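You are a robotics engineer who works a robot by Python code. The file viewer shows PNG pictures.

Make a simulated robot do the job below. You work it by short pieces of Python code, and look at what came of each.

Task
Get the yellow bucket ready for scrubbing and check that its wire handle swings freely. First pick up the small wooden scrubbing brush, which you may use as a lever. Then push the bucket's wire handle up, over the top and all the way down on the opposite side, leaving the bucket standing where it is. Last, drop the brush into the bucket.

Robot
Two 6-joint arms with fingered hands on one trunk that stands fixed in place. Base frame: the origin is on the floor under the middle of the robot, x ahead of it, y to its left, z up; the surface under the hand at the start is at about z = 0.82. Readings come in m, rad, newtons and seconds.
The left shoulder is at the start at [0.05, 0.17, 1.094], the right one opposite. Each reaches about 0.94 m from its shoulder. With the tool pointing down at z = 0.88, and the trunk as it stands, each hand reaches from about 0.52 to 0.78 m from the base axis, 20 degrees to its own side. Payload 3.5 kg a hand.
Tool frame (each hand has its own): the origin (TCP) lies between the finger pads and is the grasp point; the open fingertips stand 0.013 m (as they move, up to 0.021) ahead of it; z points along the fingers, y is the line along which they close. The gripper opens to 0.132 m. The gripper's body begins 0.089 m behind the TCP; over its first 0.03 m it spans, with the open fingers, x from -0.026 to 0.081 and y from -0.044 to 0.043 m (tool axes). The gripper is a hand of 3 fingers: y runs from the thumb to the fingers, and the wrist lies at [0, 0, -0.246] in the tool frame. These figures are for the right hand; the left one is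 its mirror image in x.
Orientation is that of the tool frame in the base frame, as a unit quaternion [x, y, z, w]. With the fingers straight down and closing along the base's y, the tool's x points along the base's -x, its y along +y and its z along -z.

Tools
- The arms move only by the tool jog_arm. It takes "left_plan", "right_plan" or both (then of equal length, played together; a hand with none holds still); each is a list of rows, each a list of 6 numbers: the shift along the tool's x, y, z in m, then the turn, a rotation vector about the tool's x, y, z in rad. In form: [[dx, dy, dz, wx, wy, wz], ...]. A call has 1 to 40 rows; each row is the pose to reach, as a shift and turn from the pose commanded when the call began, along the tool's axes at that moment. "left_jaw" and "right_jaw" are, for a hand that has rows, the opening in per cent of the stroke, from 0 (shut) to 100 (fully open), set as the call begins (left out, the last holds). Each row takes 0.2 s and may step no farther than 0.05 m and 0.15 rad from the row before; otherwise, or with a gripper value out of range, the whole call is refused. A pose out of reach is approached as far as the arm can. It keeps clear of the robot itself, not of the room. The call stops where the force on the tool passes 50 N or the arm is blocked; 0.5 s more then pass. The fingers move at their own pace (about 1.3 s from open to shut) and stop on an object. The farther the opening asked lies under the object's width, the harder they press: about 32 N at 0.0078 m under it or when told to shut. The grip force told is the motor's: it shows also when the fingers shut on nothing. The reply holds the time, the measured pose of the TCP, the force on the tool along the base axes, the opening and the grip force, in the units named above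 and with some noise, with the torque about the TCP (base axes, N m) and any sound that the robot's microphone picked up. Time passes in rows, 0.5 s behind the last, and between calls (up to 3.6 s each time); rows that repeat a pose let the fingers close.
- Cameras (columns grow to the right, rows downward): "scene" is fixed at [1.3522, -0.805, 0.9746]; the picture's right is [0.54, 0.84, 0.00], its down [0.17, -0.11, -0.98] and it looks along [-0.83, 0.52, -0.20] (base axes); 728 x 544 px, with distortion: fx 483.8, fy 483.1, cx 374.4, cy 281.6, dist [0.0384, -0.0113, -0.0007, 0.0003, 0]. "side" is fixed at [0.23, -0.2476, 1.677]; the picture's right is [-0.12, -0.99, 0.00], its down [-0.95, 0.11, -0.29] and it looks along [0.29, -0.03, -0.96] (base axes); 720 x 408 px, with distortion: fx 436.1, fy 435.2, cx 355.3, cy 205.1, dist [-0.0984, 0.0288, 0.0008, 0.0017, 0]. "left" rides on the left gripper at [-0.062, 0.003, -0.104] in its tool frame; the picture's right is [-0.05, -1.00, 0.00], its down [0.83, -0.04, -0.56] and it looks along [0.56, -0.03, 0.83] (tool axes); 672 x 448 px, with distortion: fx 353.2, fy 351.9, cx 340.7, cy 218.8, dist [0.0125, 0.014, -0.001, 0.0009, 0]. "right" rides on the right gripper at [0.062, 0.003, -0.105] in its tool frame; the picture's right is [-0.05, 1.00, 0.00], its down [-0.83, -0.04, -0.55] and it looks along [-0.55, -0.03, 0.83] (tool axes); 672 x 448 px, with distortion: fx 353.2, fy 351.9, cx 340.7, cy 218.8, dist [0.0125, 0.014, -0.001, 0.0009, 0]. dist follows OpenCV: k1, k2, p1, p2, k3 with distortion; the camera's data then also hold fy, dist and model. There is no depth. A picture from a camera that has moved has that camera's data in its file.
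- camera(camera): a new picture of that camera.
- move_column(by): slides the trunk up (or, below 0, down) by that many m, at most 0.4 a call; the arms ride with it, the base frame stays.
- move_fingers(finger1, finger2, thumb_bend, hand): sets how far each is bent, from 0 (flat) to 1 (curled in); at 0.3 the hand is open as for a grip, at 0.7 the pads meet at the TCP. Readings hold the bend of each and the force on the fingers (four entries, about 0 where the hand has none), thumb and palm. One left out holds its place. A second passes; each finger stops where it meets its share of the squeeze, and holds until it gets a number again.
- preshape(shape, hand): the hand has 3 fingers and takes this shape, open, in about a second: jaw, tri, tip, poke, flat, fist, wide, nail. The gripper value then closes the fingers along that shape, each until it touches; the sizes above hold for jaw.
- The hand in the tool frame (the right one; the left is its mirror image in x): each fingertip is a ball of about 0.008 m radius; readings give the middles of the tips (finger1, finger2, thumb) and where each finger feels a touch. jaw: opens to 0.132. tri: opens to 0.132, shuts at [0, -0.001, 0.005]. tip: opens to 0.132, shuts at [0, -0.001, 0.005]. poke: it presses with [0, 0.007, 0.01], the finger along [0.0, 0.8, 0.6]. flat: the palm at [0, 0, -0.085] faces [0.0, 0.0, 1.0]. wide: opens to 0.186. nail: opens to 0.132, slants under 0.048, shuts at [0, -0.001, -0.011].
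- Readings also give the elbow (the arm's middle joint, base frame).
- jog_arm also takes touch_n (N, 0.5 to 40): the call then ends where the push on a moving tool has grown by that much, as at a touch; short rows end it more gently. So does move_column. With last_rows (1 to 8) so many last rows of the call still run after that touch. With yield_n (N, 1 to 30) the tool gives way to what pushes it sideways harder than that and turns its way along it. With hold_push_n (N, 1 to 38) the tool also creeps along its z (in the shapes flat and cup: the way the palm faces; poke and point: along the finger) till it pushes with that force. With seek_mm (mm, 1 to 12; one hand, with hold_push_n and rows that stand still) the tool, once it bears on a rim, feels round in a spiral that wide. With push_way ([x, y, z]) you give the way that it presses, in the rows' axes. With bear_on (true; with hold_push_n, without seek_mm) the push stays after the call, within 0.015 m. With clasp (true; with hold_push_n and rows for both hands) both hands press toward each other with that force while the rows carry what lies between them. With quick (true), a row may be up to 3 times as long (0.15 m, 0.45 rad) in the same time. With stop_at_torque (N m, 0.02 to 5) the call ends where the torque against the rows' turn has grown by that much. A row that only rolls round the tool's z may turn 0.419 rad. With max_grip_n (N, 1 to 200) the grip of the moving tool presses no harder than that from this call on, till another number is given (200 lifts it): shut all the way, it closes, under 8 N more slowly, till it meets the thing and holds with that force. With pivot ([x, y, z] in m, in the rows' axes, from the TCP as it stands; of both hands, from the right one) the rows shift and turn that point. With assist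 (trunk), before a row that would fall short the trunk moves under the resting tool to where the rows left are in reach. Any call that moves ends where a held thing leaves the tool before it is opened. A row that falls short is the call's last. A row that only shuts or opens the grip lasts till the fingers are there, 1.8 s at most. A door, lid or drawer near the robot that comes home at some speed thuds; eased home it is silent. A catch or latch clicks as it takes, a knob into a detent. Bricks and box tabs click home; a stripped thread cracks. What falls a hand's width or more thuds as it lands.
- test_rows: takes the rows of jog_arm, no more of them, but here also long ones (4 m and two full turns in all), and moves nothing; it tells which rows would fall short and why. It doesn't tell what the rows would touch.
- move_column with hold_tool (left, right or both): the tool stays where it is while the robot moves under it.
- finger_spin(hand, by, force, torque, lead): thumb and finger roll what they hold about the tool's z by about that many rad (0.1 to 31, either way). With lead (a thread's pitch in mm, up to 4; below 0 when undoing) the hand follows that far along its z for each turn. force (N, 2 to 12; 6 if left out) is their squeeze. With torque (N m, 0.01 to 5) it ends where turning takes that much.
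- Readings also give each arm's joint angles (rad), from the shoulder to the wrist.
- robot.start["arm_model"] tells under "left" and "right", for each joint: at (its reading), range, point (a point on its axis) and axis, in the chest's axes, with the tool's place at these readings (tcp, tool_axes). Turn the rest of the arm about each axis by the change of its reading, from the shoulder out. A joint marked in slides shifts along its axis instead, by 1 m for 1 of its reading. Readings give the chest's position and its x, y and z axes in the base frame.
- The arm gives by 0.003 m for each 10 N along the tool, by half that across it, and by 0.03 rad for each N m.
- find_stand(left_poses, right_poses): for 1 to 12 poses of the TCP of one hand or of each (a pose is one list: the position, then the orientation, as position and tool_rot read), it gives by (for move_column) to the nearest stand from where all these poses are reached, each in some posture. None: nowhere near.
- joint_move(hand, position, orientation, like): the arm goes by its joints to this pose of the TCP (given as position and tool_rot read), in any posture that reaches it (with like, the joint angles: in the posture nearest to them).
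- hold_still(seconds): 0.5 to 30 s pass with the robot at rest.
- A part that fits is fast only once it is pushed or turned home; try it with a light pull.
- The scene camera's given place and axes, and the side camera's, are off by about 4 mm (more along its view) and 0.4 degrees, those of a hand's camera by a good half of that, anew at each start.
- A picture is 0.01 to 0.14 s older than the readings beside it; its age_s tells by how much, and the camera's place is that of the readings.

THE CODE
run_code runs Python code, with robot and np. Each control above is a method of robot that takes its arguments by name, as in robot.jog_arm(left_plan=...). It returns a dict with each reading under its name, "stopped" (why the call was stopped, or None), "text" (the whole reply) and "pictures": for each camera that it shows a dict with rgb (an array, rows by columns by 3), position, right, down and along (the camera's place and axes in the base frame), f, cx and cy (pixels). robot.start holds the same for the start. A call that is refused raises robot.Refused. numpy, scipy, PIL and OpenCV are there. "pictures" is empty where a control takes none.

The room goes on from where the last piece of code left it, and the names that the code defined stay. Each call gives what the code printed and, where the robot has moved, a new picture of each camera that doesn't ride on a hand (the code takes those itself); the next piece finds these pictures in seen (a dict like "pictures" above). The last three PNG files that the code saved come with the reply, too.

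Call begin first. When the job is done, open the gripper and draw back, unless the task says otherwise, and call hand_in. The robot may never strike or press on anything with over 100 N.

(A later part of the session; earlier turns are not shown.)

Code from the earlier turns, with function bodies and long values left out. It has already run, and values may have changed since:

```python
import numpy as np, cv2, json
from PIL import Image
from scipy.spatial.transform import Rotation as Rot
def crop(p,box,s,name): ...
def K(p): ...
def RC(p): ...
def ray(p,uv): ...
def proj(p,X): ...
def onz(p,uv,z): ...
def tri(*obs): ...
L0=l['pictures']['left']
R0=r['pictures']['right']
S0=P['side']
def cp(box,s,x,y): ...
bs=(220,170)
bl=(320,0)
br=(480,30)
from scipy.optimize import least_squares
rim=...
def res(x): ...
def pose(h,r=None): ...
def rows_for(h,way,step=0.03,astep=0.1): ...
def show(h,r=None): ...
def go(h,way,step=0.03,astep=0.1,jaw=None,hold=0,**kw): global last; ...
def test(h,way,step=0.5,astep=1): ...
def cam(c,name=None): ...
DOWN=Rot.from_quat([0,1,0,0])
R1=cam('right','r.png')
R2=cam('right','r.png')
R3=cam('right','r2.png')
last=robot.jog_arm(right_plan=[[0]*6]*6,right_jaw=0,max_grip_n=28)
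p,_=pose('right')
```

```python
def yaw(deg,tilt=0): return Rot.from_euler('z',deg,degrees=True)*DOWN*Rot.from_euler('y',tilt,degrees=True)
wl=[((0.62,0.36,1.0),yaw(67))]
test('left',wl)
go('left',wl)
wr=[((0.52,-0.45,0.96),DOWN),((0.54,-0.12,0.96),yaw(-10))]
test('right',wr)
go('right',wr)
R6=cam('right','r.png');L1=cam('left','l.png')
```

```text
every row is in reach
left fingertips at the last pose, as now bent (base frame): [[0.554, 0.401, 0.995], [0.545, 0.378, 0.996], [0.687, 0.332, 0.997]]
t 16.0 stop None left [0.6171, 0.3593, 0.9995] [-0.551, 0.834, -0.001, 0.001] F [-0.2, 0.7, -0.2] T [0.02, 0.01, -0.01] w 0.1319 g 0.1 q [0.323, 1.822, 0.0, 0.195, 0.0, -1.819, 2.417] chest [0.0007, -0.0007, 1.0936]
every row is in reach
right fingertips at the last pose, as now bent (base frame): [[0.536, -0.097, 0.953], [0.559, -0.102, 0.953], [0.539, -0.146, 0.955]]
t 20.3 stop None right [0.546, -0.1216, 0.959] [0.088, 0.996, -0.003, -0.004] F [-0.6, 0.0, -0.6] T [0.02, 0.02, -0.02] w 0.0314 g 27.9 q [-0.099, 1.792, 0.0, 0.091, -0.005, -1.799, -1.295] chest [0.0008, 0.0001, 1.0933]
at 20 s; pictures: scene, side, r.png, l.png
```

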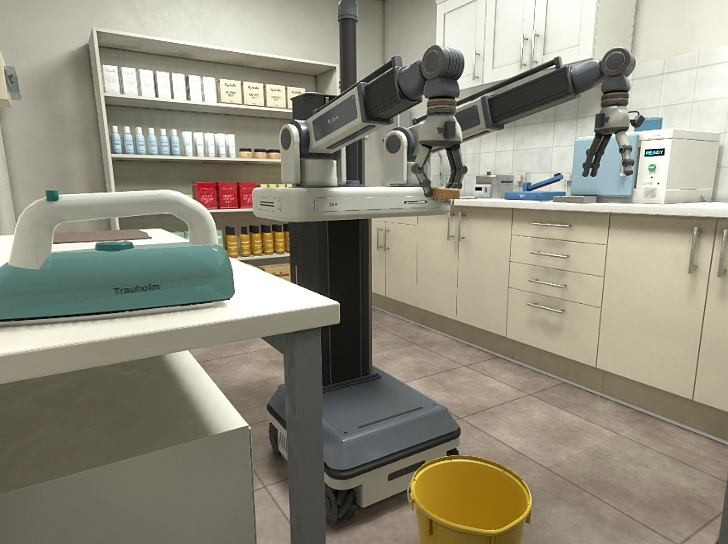

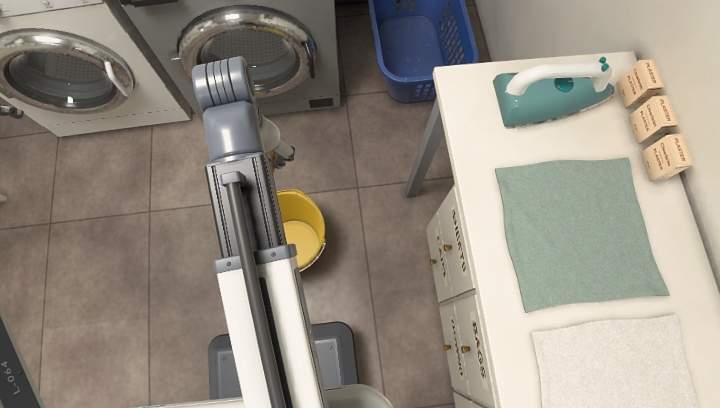

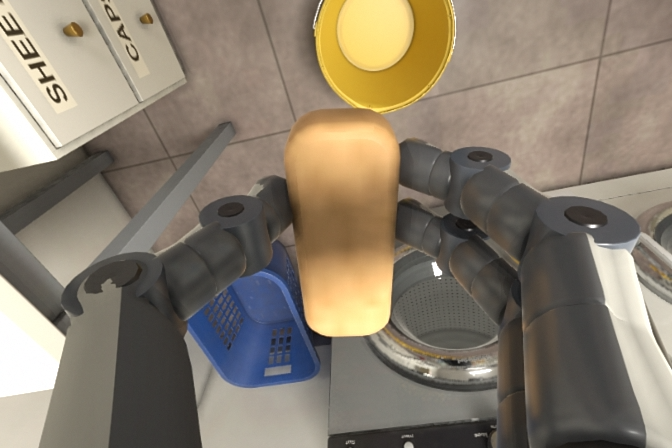

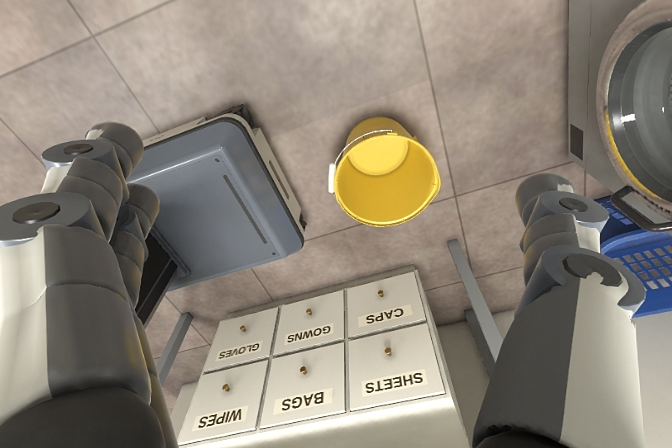

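```python
print('base',tri((L1,(305,238)),(S0,(350,325))), [np.round(onz(S0,(280,326),z),3) for z in (0.15,0.2,0.25)])
last=robot.move_column(by=-0.25,touch_n=10);show('right');show('left')
last=robot.move_column(by=-0.19,touch_n=10);show('right');show('left')
R7=cam('right','r.png');L2=cam('left','l.png')
```

```text
base (array([ 0.27183466, -0.23384272,  0.11749924]), [6.0563219603379475e-06, 6.056321960395727e-06]) [array([0.295, 0.003, 0.15 ]), array([ 0.293, -0.005,  0.2  ]), array([ 0.29 , -0.013,  0.25 ])]
t 36.4 stop None right [0.545, -0.1217, 0.7089] [0.088, 0.996, -0.003, -0.004] F [0.1, -0.4, -1.1] T [0.01, 0.02, 0.03] w 0.0314 g 27.9 q [-0.099, 1.787, 0.0, 0.091, -0.005, -1.794, -1.295] chest [0.0007, 0.0015, 0.8455]
t 36.4 stop None left [0.6169, 0.3591, 0.749] [-0.551, 0.834, -0.001, 0.001] F [-0.9, -0.2, 0.2] T [0.03, -0.01, -0.01] w 0.1319 g 0.1 q [0.323, 1.819, 0.0, 0.194, 0.0, -1.815, 2.417] chest [0.0007, 0.0015, 0.8455]
t 48.9 stop None right [0.545, -0.1212, 0.5171] [0.088, 0.996, -0.003, -0.004] F [0.4, 0.4, -0.7] T [0.02, 0.0, 0.01] w 0.0314 g 28.2 q [-0.099, 1.789, 0.0, 0.091, -0.005, -1.796, -1.295] chest [0.0008, -0.001, 0.6542]
t 48.9 stop None left [0.6176, 0.3597, 0.5587] [-0.551, 0.834, -0.001, 0.001] F [-0.1, 0.2, -0.5] T [-0.01, -0.02, -0.01] w 0.1319 g 0.0 q [0.323, 1.82, 0.0, 0.195, 0.0, -1.817, 2.417] chest [0.0008, -0.001, 0.6542]
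at 49 s; pictures: scene, side, r.png, l.png
```

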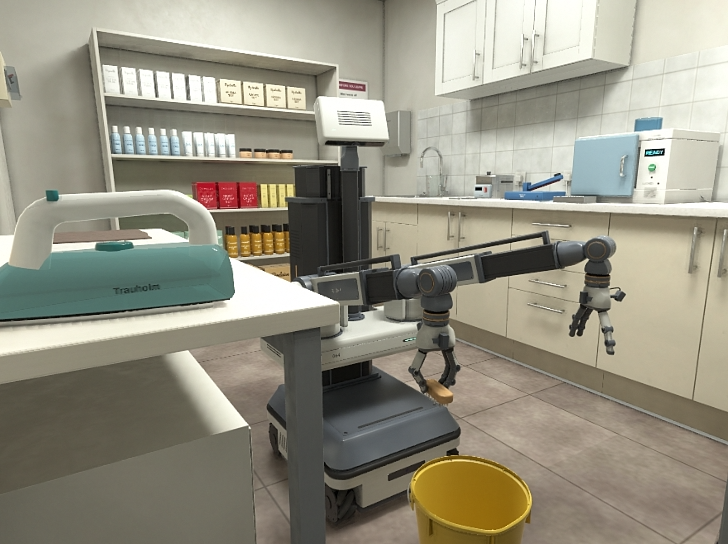

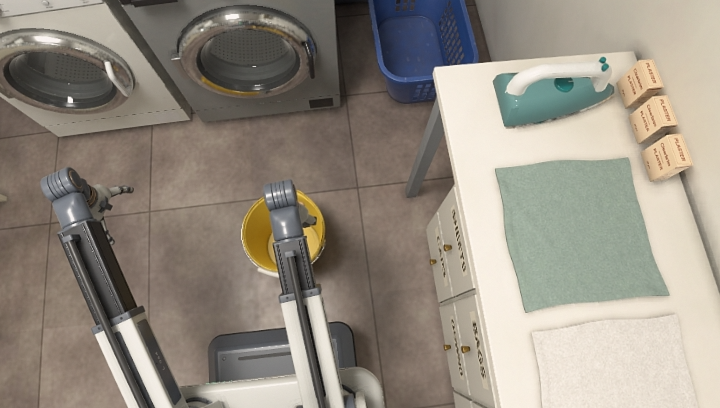

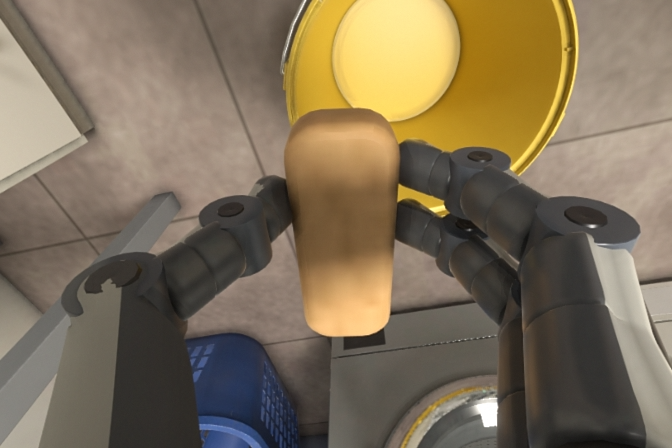

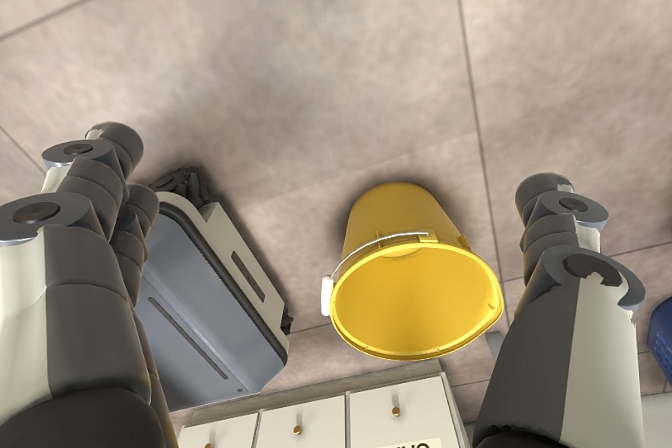

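```python
wl=[((0.57,0.26,0.38),yaw(67,30)),((0.56,0.24,0.28),yaw(67,45))]
test('left',wl)
go('left',wl)
wr=[((0.43,0.01,0.46),yaw(-22)),((0.40,0.035,0.36),yaw(-22))]
test('right',wr)
L3=cam('left','l.png')
```

```text
every row is in reach
left fingertips at the last pose, as now bent (base frame): [[0.493, 0.272, 0.269], [0.487, 0.257, 0.286], [0.627, 0.208, 0.279]]
t 51.8 stop None left [0.5574, 0.2408, 0.2812] [-0.51, 0.77, -0.211, -0.321] F [-0.5, 0.2, -0.1] T [-0.01, -0.03, 0.0] w 0.1319 g 0.1 q [0.382, 1.26, 0.0, 0.23, 0.548, -1.833, 2.347] chest [0.0008, -0.001, 0.6543]
right hand would fall short: row 2 (row 2: joint 3 at its end (1 is at the shoulder); short by 0.106 m and 0.0 rad; the last pose is in reach with the trunk moved by 0.1 m; with assist the robot looks for a place from which the rows are in reach)
right fingertips at the last pose, as now bent (base frame): [[0.398, 0.061, 0.356], [0.42, 0.052, 0.356], [0.392, 0.013, 0.358]]
at 52 s; pictures: scene, side, l.png
```

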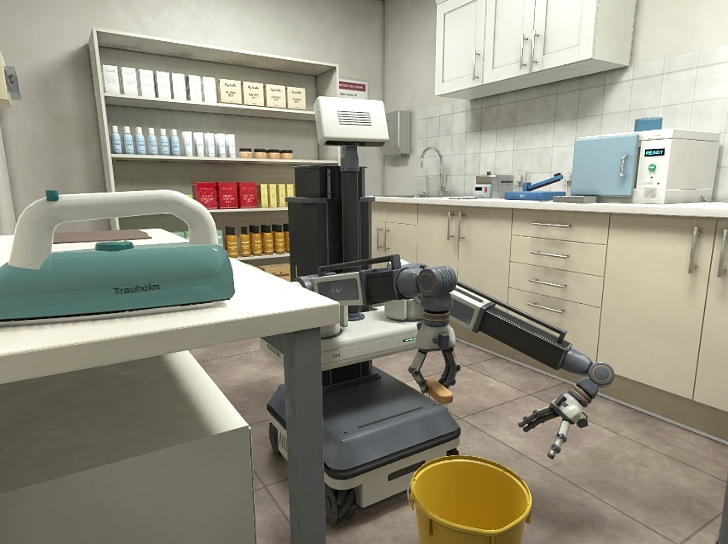

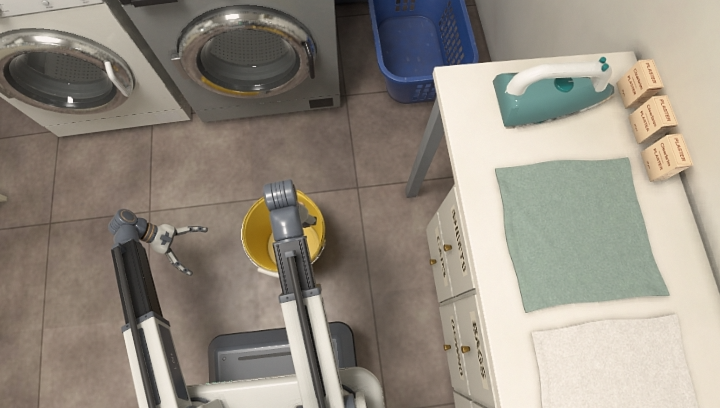

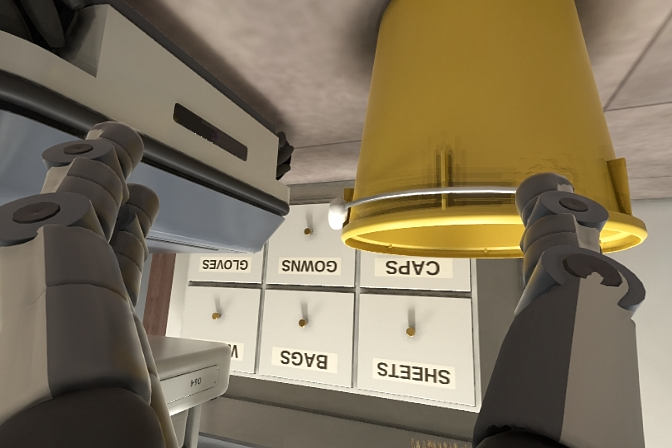

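```python
def cropr(p,box,s,name):
    im=Image.fromarray(p['rgb']).crop(box)
    im=im.resize((im.width*s,im.height*s),Image.LANCZOS).rotate(180); im.save(name)
crop(L3,(300,150,420,270),8,'a.png')
last=robot.move_column(by=0.08,hold_tool='left');show('right');show('left')
wr=[((0.45,0.0,0.46),yaw(-22)),((0.41,0.03,0.33),yaw(-22))]
test('right',wr,step=0.03,astep=0.1)
```

```text
t 53.5 stop None right [0.5444, -0.1215, 0.5989] [0.088, 0.996, -0.003, -0.004] F [-0.6, -0.7, -0.8] T [-0.03, 0.01, 0.0] w 0.0314 g 27.8 q [-0.098, 1.796, 0.0, 0.091, -0.005, -1.803, -1.297] chest [0.0007, -0.0009, 0.731]
t 53.5 stop None left [0.5577, 0.2408, 0.2808] [-0.511, 0.77, -0.211, -0.32] F [-0.1, -1.3, -0.5] T [0.02, 0.01, 0.02] w 0.1319 g 0.1 q [0.38, 1.152, 0.0, 0.258, 0.536, -1.738, 2.292] chest [0.0007, -0.0009, 0.731]
every row is in reach
right fingertips at the last pose, as now bent (base frame): [[0.409, 0.056, 0.325], [0.431, 0.047, 0.325], [0.402, 0.008, 0.326]]
at 54 s; pictures: scene, side, a.png
```

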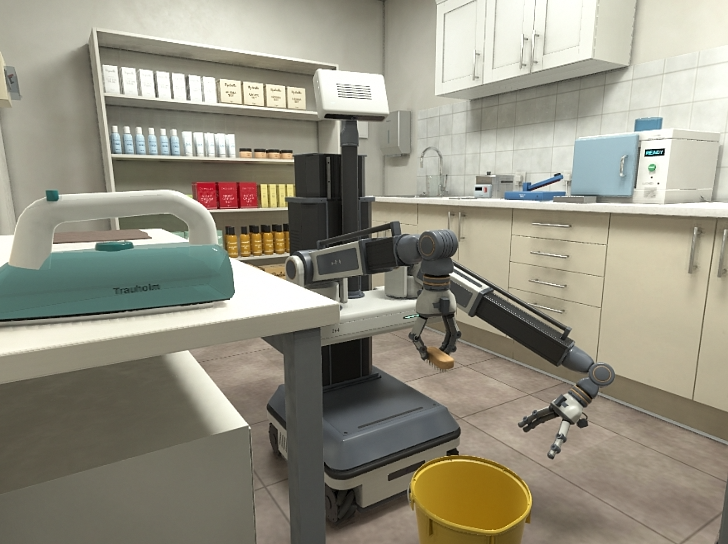

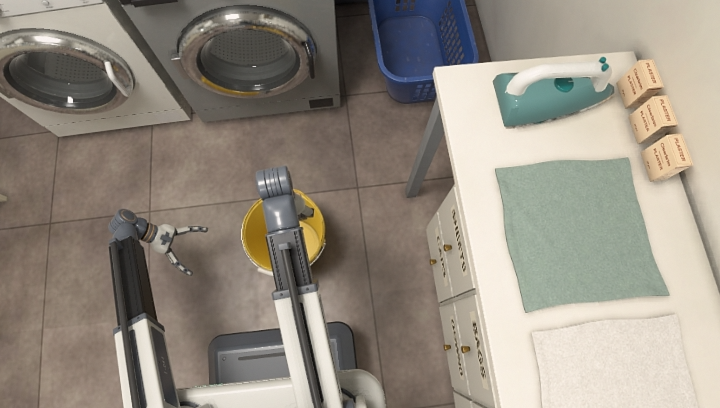

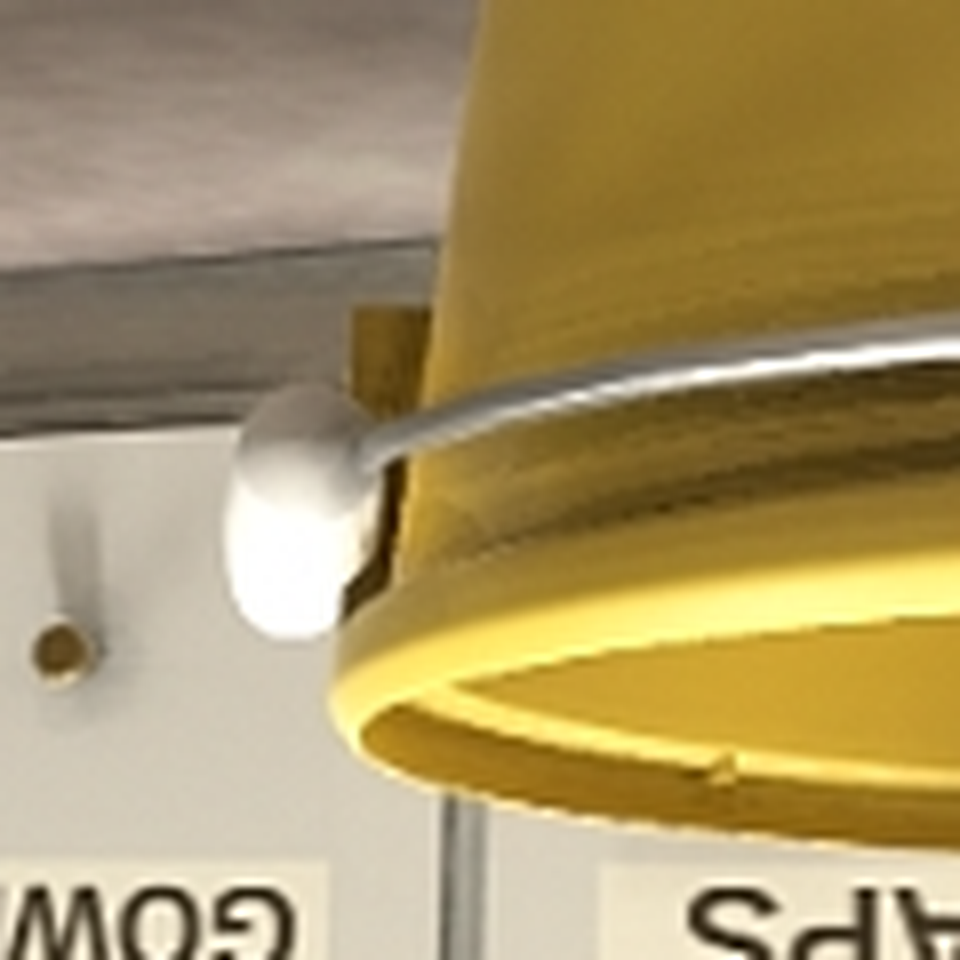

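```python
go('right',[((0.46,-0.005,0.45),yaw(-22))])
R8=cam('right','r.png')
go('right',[((0.405,0.03,0.30),yaw(-22))],hold=1)
R9=cam('right','r2.png');L4=cam('left','l.png')
```

```text
t 55.5 stop None right [0.4604, -0.0039, 0.4499] [0.193, 0.981, 0.003, 0.0] F [0.2, -0.9, 0.2] T [0.01, 0.0, 0.01] w 0.0314 g 27.9 q [-0.38, 1.494, 0.0, 0.023, 0.005, -1.489, -0.803] chest [0.0007, -0.0008, 0.731]
t 58.1 stop None right [0.4054, 0.0295, 0.2996] [0.188, 0.982, 0.0, 0.0] F [-0.6, -0.2, -0.5] T [0.03, 0.0, -0.01] w 0.0314 g 27.6 q [-0.508, 1.145, 0.0, 0.026, 0.002, -1.145, -0.684] chest [0.0006, -0.0007, 0.731]
at 58 s; pictures: scene, side, r.png, r2.png, l.png
```

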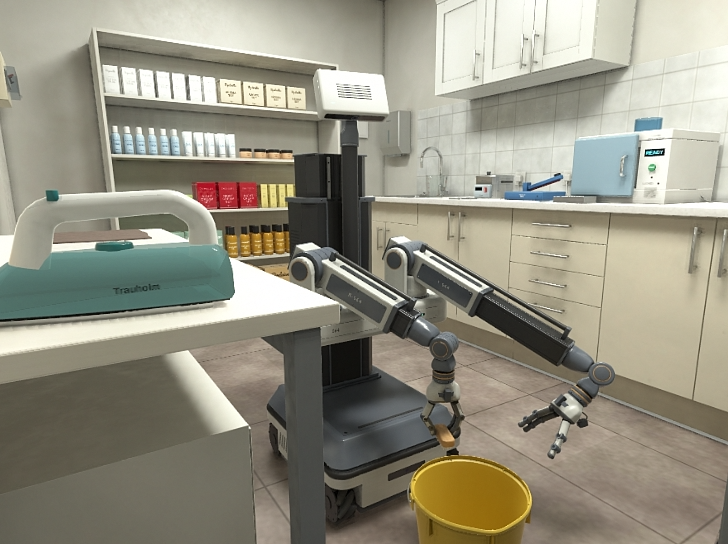

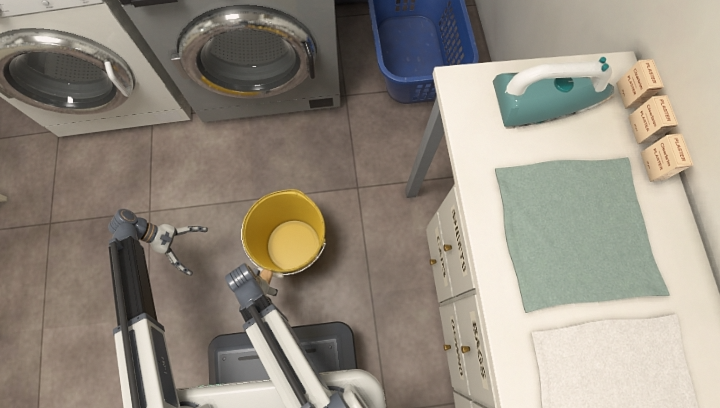

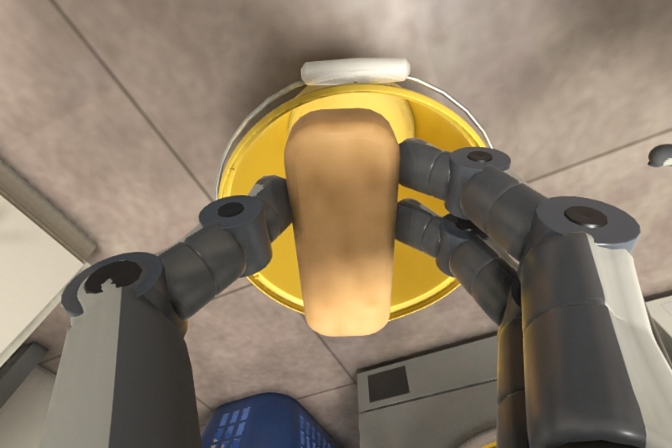

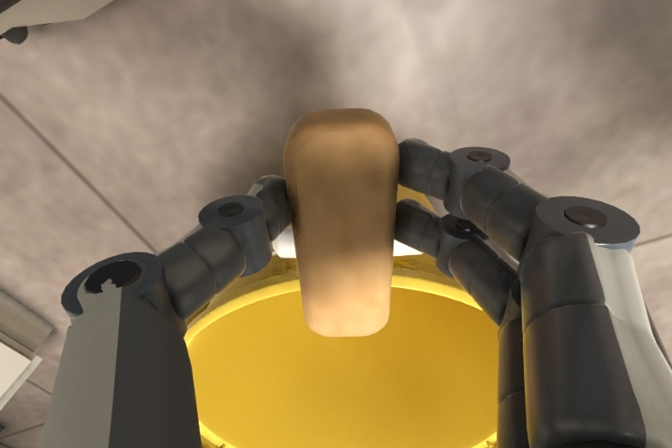

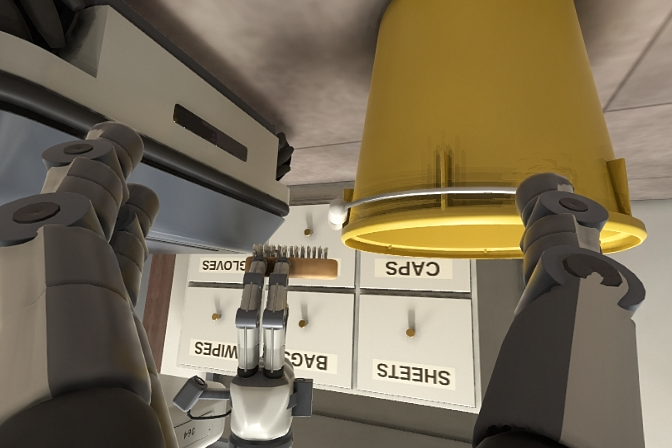

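```python
crop(R8,(200,40,510,230),3,'a.png')
crop(L2,(310,200,520,370),5,'b.png')
crop(L4,(235,170,375,300),7,'c.png')
print('grip L end',tri((R8,(410,68)),(L2,(327,277)),(L4,(338,205)),(L1,(332,164))))
print('grip R end',tri((R8,(301,73)),(L2,(326,315)),(L1,(331,192))))
print('pivot L',tri((L2,(430,234)),(L1,(391,131)),(S0,cp(bs,7,152,410)),(L0,cp(bl,6,140,25))))
print('pivot R',tri((R7,(282,73)),(R0,cp(br,6,212,370)),(S0,cp(bs,7,735,512))))
```

```text
grip L end (array([0.48231904, 0.04904654, 0.23598488]), [0.0016142866358822543, 0.0010431796374548313, 0.0007679509243736026, 0.001341262552307208])
grip R end (array([ 0.44784541, -0.03381353,  0.23600216]), [0.0015532370716384808, 0.0010984229467678741, 0.0019987670371117154])
pivot L (array([0.64982413, 0.08708114, 0.24198607]), [0.008469424494772594, 0.004999379352358387, 0.0223097220972003, 0.009274556809222134])
pivot R (array([ 0.54155413, -0.18294107,  0.25247624]), [0.000747350958226213, 0.0015629685652828488, 0.0020578836466913324])
at 58 s; pictures: a.png, b.png, c.png
```

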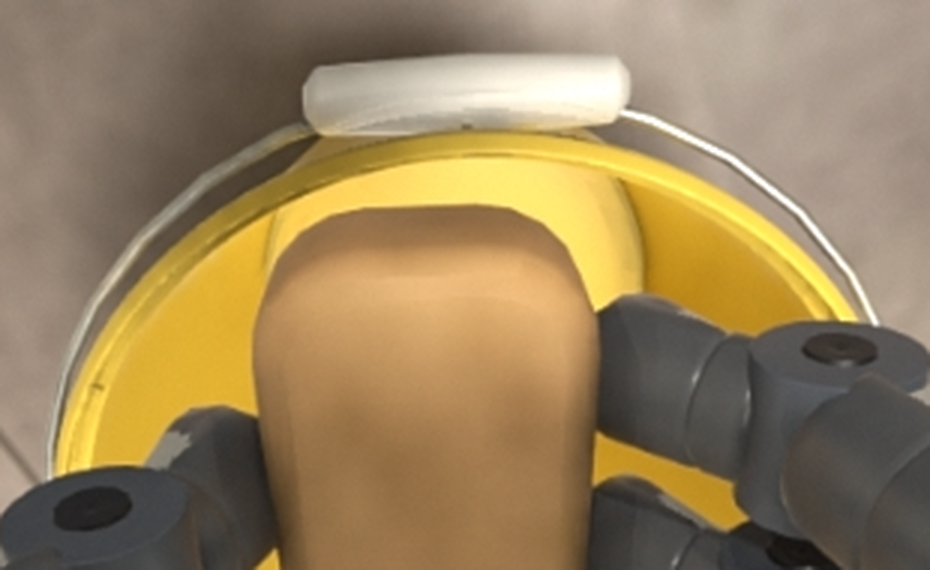

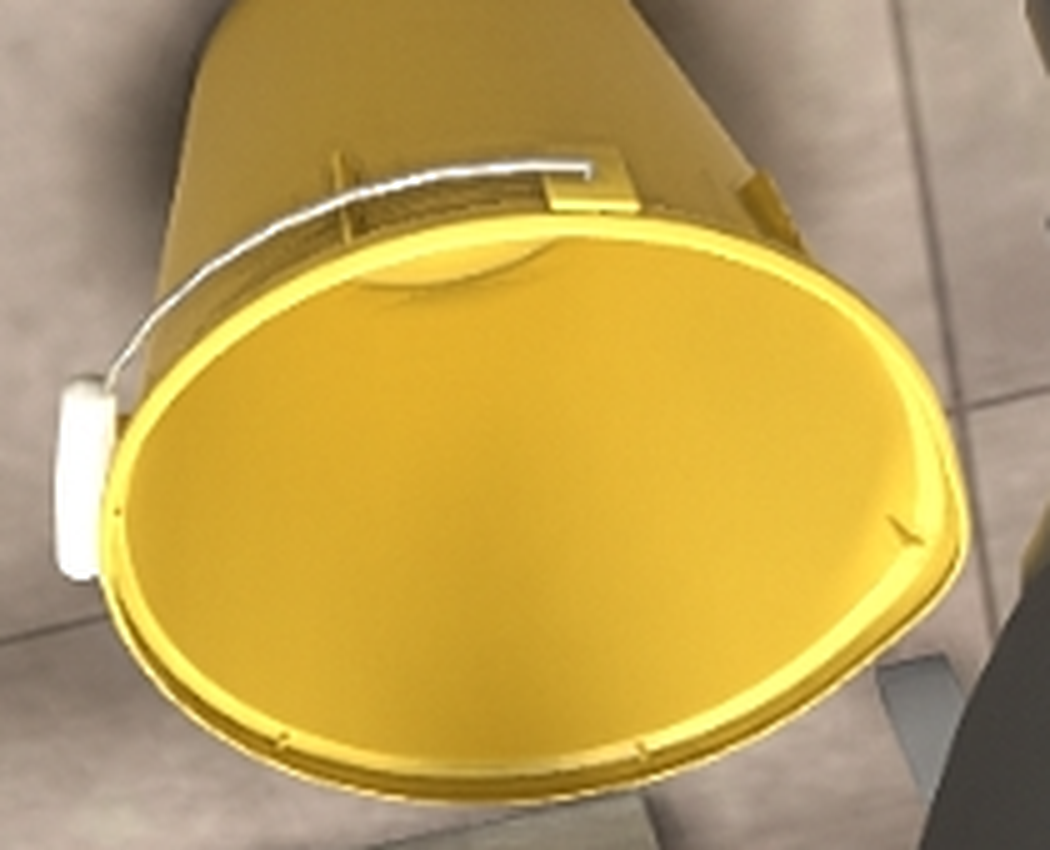

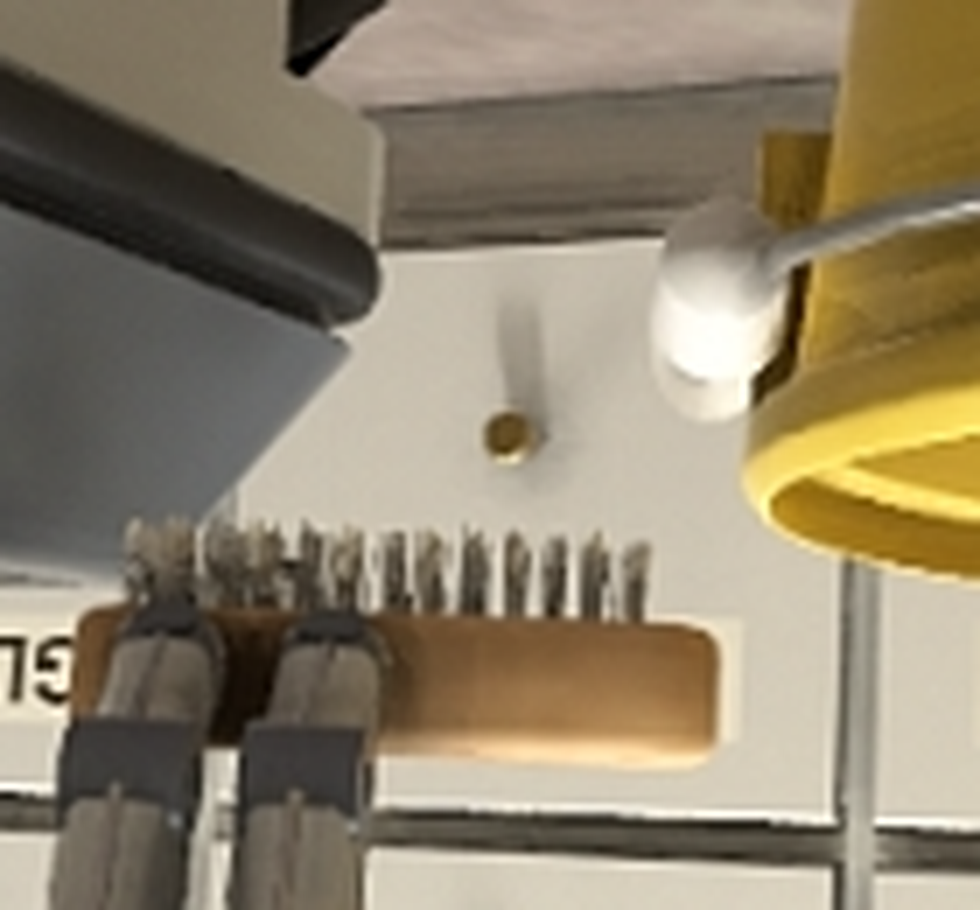

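```python
YW=-22.6
u=np.array([np.cos(np.radians(YW)),np.sin(np.radians(YW)),0]);v=np.array([-u[1],u[0],0])
G0=np.array([0.4651,0.0076,0.0])
def W(s,z,t=0): return G0+s*u+t*v+[0,0,z]
def loc(X): X=np.array(X)-G0; return np.round([X@u,X[2],X@v],4)
def onplane(p,uv,t=0):
    o,d=ray(p,uv); k=(t-(o-G0)@v)/(d@v); return loc(o+k*d)[:2]
b5=(235,170)
print('TCP',loc(pose('right')[0]))
for n,a,t in [('tip top',(718,762),0),('tip bot',(718,628),0),('rear',(72,680),0),('bristle',(640,535),0),('grip out',(652,315),0),('grip mid',(718,315),0),('grip near',(722,255),.045),('grip far',(708,365),-.045),('rim out',(743,470),0),('rim top',(770,515),0),('rib bot',(762,133),0),('wall',(835,133),0)]:
    print(n,onplane(L4,cp(b5,7,*a),t))
print('spout',onplane(L4,(646,232)),onplane(L2,cp((310,200),5,968,535)))
X=tri((L2,cp((310,200),5,589,165)),(L1,(391,131)),(L0,cp(bl,6,140,25)));print(X,loc(X[0]))
print('pivL',onplane(L2,cp((310,200),5,589,165),0.146),'pivR',loc([0.54155,-0.18294,0.2525]))
rim['L2']=(L2,[cp((310,200),5,*a) for a in [(108,520),(140,420),(250,310),(400,240),(560,222),(720,250),(850,310),(130,625),(220,725),(350,785),(500,802),(650,780)]])
rim['R8']=(R8,[cp((200,40),3,*a) for a in [(65,470),(100,350),(200,235),(330,165),(480,145),(640,165),(760,230),(830,310)]]+[(250,283),(290,308),(420,307),(450,290)])
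rim2={k:rim[k] for k in('L2','R8','L')}
def res2(x):
    return [np.hypot(*(onz(p,uv,x[2])[:2]-x[:2]))-x[3] for p,pts in rim2.values() for uv in pts]
s=least_squares(res2,[.6,-.05,.26,.14]);print(s.x,loc(s.x[:3]),np.round(s.fun,3))
```

```text
TCP [-0.0635  0.2996 -0.0027]
tip top [0.0028 0.302 ]
tip bot [0.002  0.2824]
rear [-0.0919  0.2938]
bristle [-0.0102  0.269 ]
grip out [-0.0099  0.2354]
grip mid [1.000e-04 2.349e-01]
grip near [-0.0004  0.2362]
grip far [-0.0005  0.2341]
rim out [0.0048 0.2585]
rim top [0.0091 0.2652]
rib bot [0.0057 0.2059]
wall [0.017  0.2053]
spout [0.3293 0.2393] [0.2991 0.2461]
(array([0.65541459, 0.08164361, 0.23534752]), [0.0004891559727293162, 0.0013537390852279066, 0.0018420160879894488]) [0.1472 0.2353 0.1415]
pivL [0.1446 0.2421] pivR [ 0.1438  0.2525 -0.1465]
[ 0.60121938 -0.05046837  0.2582237   0.13907482] [ 0.148   0.2582 -0.0013] [ 0.002  0.003  0.003  0.003 -0.    -0.005 -0.005 -0.001 -0.003 -0.002
 -0.002 -0.002 -0.001 -0.     0.     0.    -0.001 -0.    -0.001 -0.003
  0.005  0.004  0.002  0.002  0.     0.     0.     0.001 -0.001  0.001
  0.    -0.    -0.001]
at 58 s; pictures: none, as the robot has not moved
```

```python
TIP=np.array([-0.0662,0,-0.003])
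def tp(s,z,a,t=0):
    R=yaw(YW,a); return (W(s,z,t)-R.apply(TIP),R)
def tipnow():
    p,R=pose('right'); z=R.apply([0,0,1]); return loc(p+R.apply(TIP)), round(float(np.degrees(np.arctan2(-z@u,-z[2]))),1)
def look(box=(240,140,420,290),s=5):
    global LL,RR
    LL=cam('left');RR=cam('right','r.png')
    im=Image.fromarray(LL['rgb']).crop(box); im=im.resize((im.width*s,im.height*s),Image.LANCZOS)
    im.transpose(Image.FLIP_TOP_BOTTOM).save('l.png'); print('tip',tipnow())
    global LB; LB=(box,s)
def lp(x,y,t=0):
    box,s=LB; H=(box[3]-box[1])*s
    return onplane(LL,cp(box,s,x,H-1-y),t)
w=[tp(-0.03,0.29,25),tp(-0.03,0.205,25)]
test('right',w,step=0.03,astep=0.1)
go('right',w[:1],hold=1);print(tipnow())
go('right',w[1:],step=0.015,hold=1)
look()
```

```text
every row is in reach
right fingertips at the last pose, as now bent (base frame): [[0.378, 0.068, 0.231], [0.398, 0.058, 0.22], [0.371, 0.02, 0.227]]
t 59.6 stop None right [0.3809, 0.0426, 0.3165] [0.193, 0.957, 0.04, -0.211] F [-0.1, -0.1, -0.3] T [-0.01, 0.01, 0.02] w 0.0314 g 28.4 q [-0.387, 1.176, 0.0, 0.079, 0.298, -1.497, -0.855] chest [0.0007, -0.0007, 0.731]
(array([-0.0298,  0.2914, -0.0003]), 24.8)
t 61.2 stop None right [0.3813, 0.0432, 0.2298] [0.192, 0.957, 0.043, -0.212] F [-0.1, 0.6, -0.1] T [-0.04, 0.05, 0.0] w 0.0314 g 27.9 q [-0.384, 1.026, 0.0, 0.117, 0.309, -1.356, -0.908] chest [0.0007, -0.0007, 0.731]
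tip (array([-0.0298,  0.2046,  0.0006]), 25.0)
at 61 s; pictures: scene, side, r.png, l.png
```

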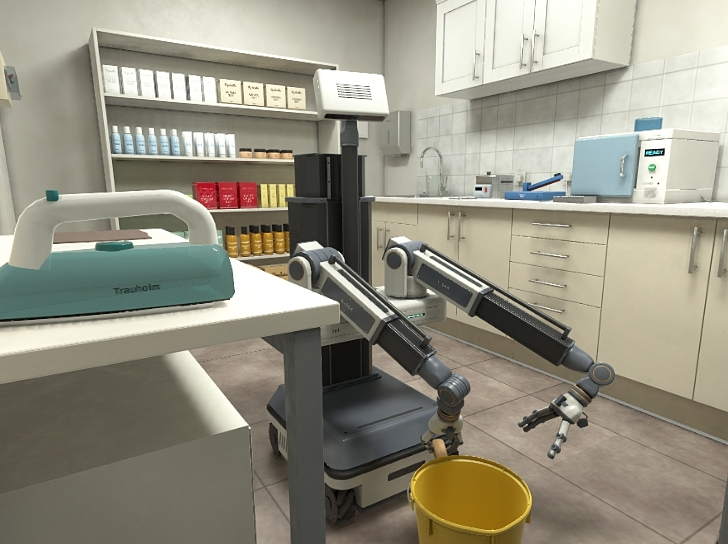

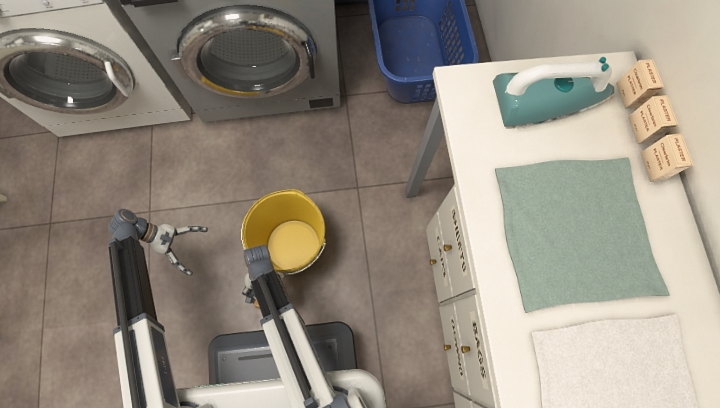

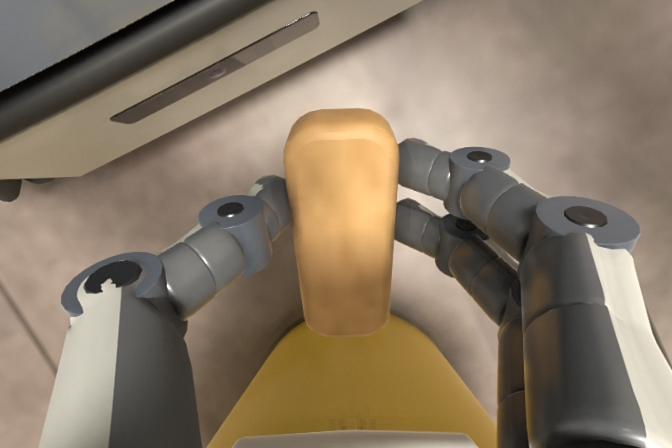

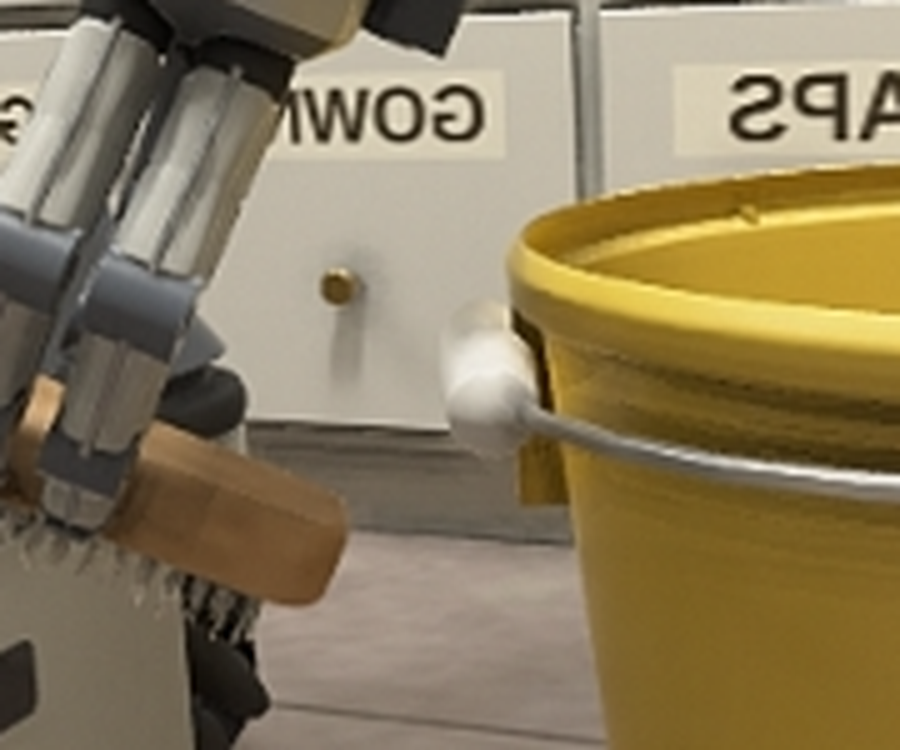

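```python
print('tip seen',lp(349,520),'rim',lp(506,268),'rib',lp(519,490))
go('right',[tp(0.0015,0.209,25)],step=0.006,hold=1,touch_n=2.5)
look()
```

```text
tip seen [-0.031   0.2041] rim [0.0048 0.2575] rib [0.0058 0.209 ]
t 62.8 stop None right [0.4093, 0.0301, 0.2338] [0.193, 0.957, 0.042, -0.212] F [-0.7, 0.2, -0.9] T [-0.02, 0.03, -0.04] w 0.0314 g 28.1 q [-0.339, 1.054, 0.0, 0.134, 0.291, -1.393, -0.937] chest [0.0007, -0.0008, 0.731]
tip (array([ 0.0011,  0.2086, -0.0009]), 25.0)
at 63 s; pictures: scene, side, r.png, l.png
```

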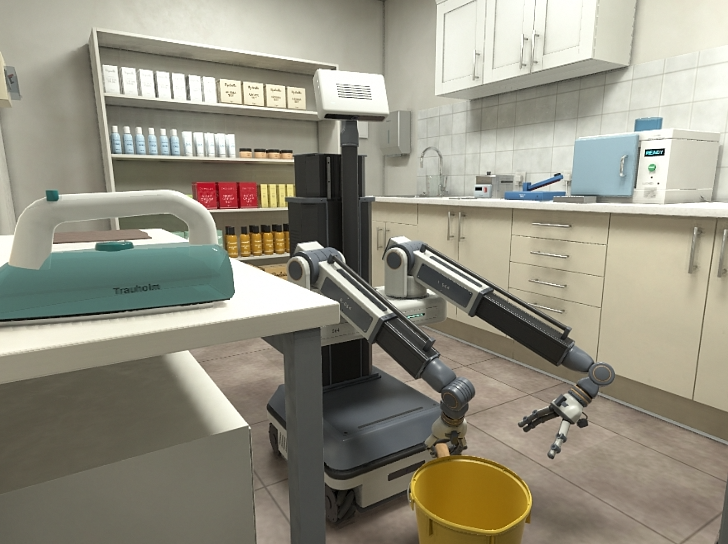

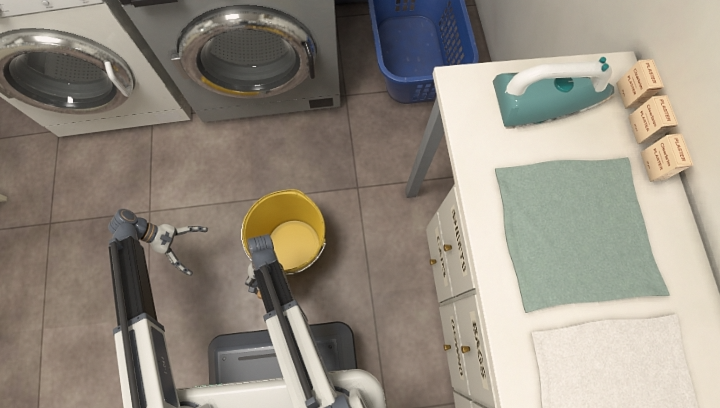

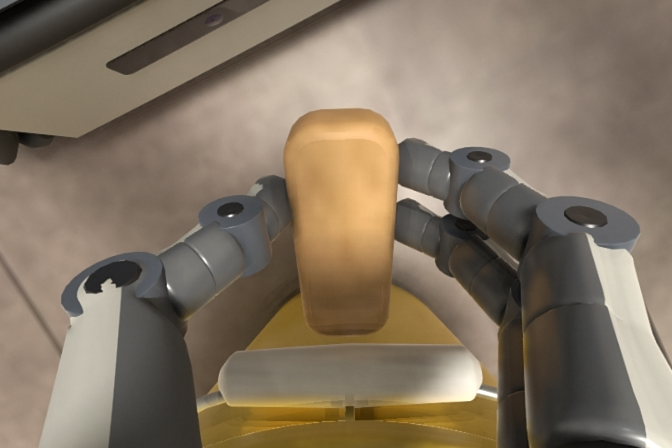

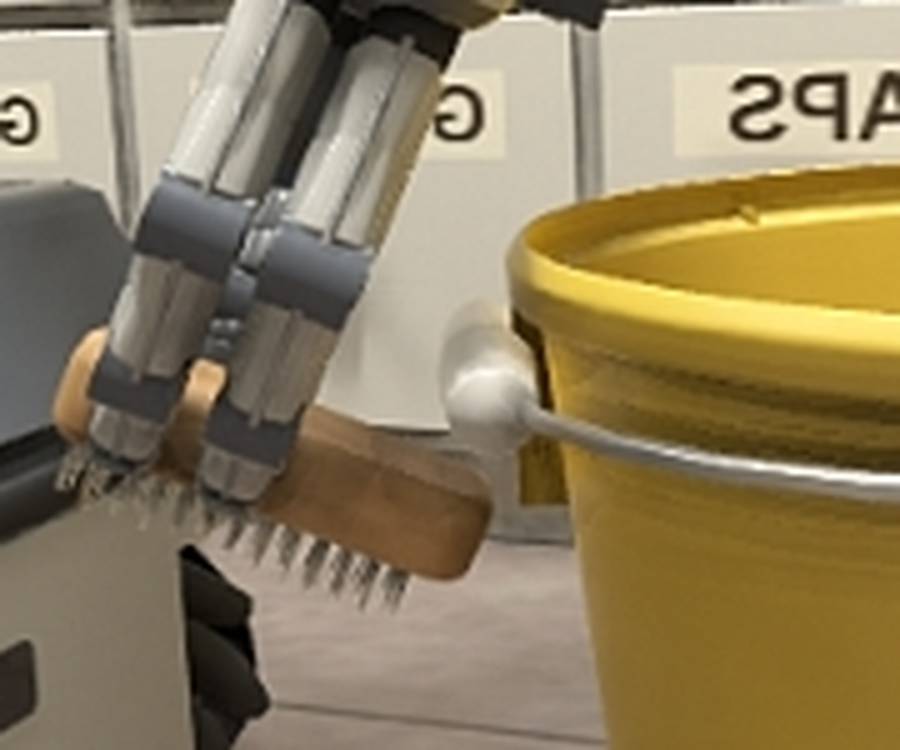

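```python
print('tip seen',lp(493,500))
go('right',[tp(0.0015,0.242,25)],step=0.004,hold=2,touch_n=3)
look()
```

```text
tip seen [1.000e-04 2.069e-01]
t 65.2 stop None right [0.4113, 0.0298, 0.2669] [0.189, 0.958, 0.042, -0.213] F [-1.0, -0.3, -1.2] T [0.01, 0.06, -0.05] w 0.0314 g 27.6 q [-0.339, 1.11, 0.0, 0.12, 0.288, -1.452, -0.929] chest [0.0007, -0.0008, 0.731]
tip (array([3.000e-03, 2.416e-01, 1.000e-04]), 25.1)
at 65 s; pictures: scene, side, r.png, l.png
```

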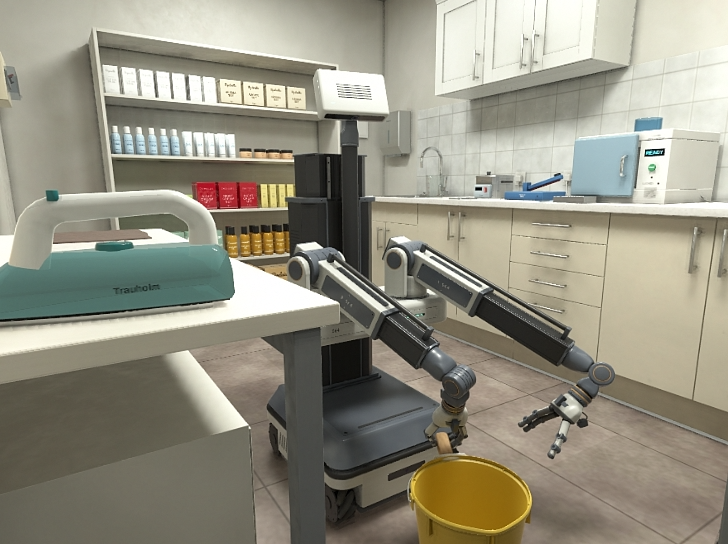

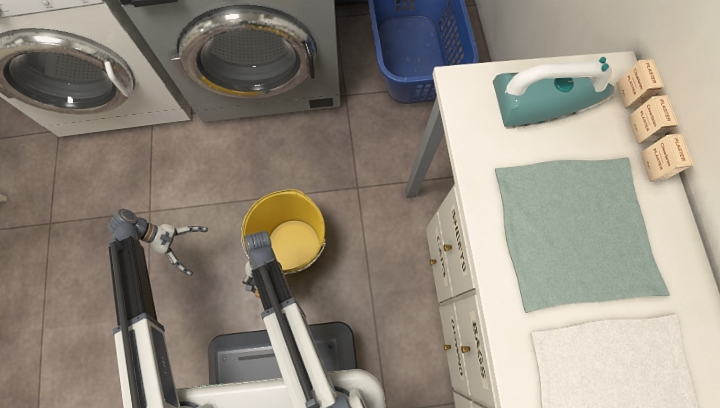

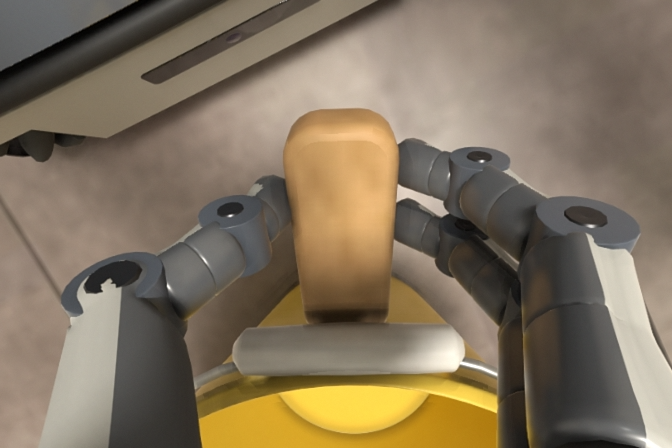

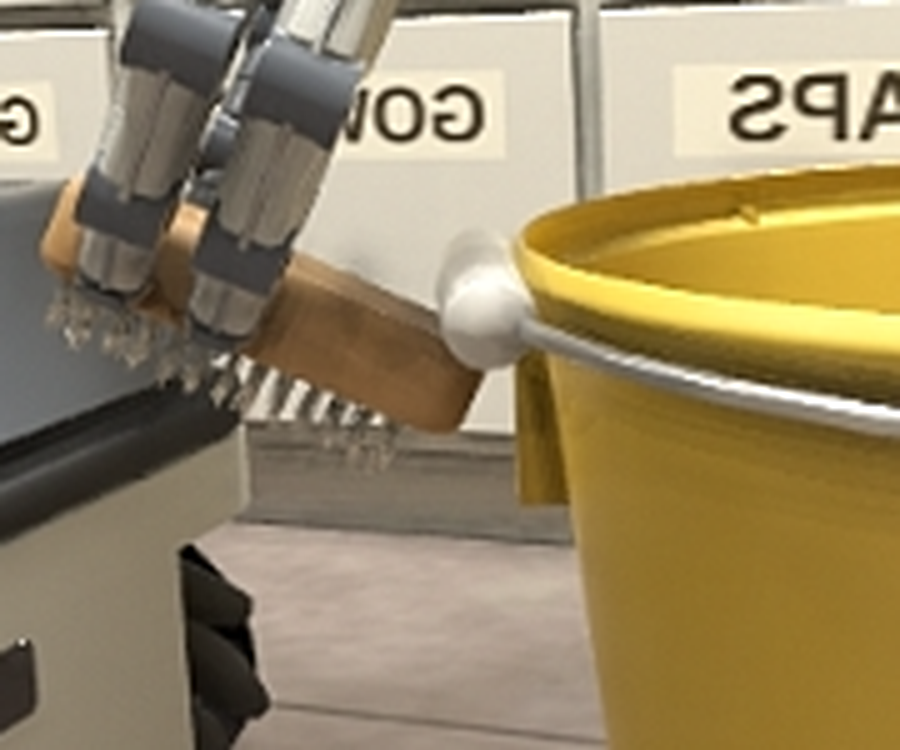

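```python
PS,PZ,RH=0.146,0.241,0.146
def arc(th,d,a,gap=0):
    t=np.radians(th);al=np.radians(a)
    g=np.array([PS-RH*np.cos(t),PZ+RH*np.sin(t)])
    q=g-(0.0095+gap)*np.array([np.sin(al),np.cos(al)])+d*np.array([np.cos(al),-np.sin(al)])
    return tp(q[0],q[1],a)
go('right',[tp(0.0025,0.266,25),tp(0.008,0.279,25),arc(25,.008,25),arc(35,.012,25)],step=0.004,hold=2,touch_n=3)
look((240,170,460,370),4)
```

```text
t 70.2 stop None right [0.4401, 0.0187, 0.3366] [0.193, 0.957, 0.042, -0.214] F [-0.4, -0.3, -0.9] T [-0.02, 0.03, 0.0] w 0.0314 g 28.0 q [-0.297, 1.246, 0.0, 0.115, 0.276, -1.59, -0.92] chest [0.0007, -0.0008, 0.731]
tip (array([0.0338, 0.3111, 0.0004]), 25.2)
at 70 s; pictures: scene, side, r.png, l.png
```

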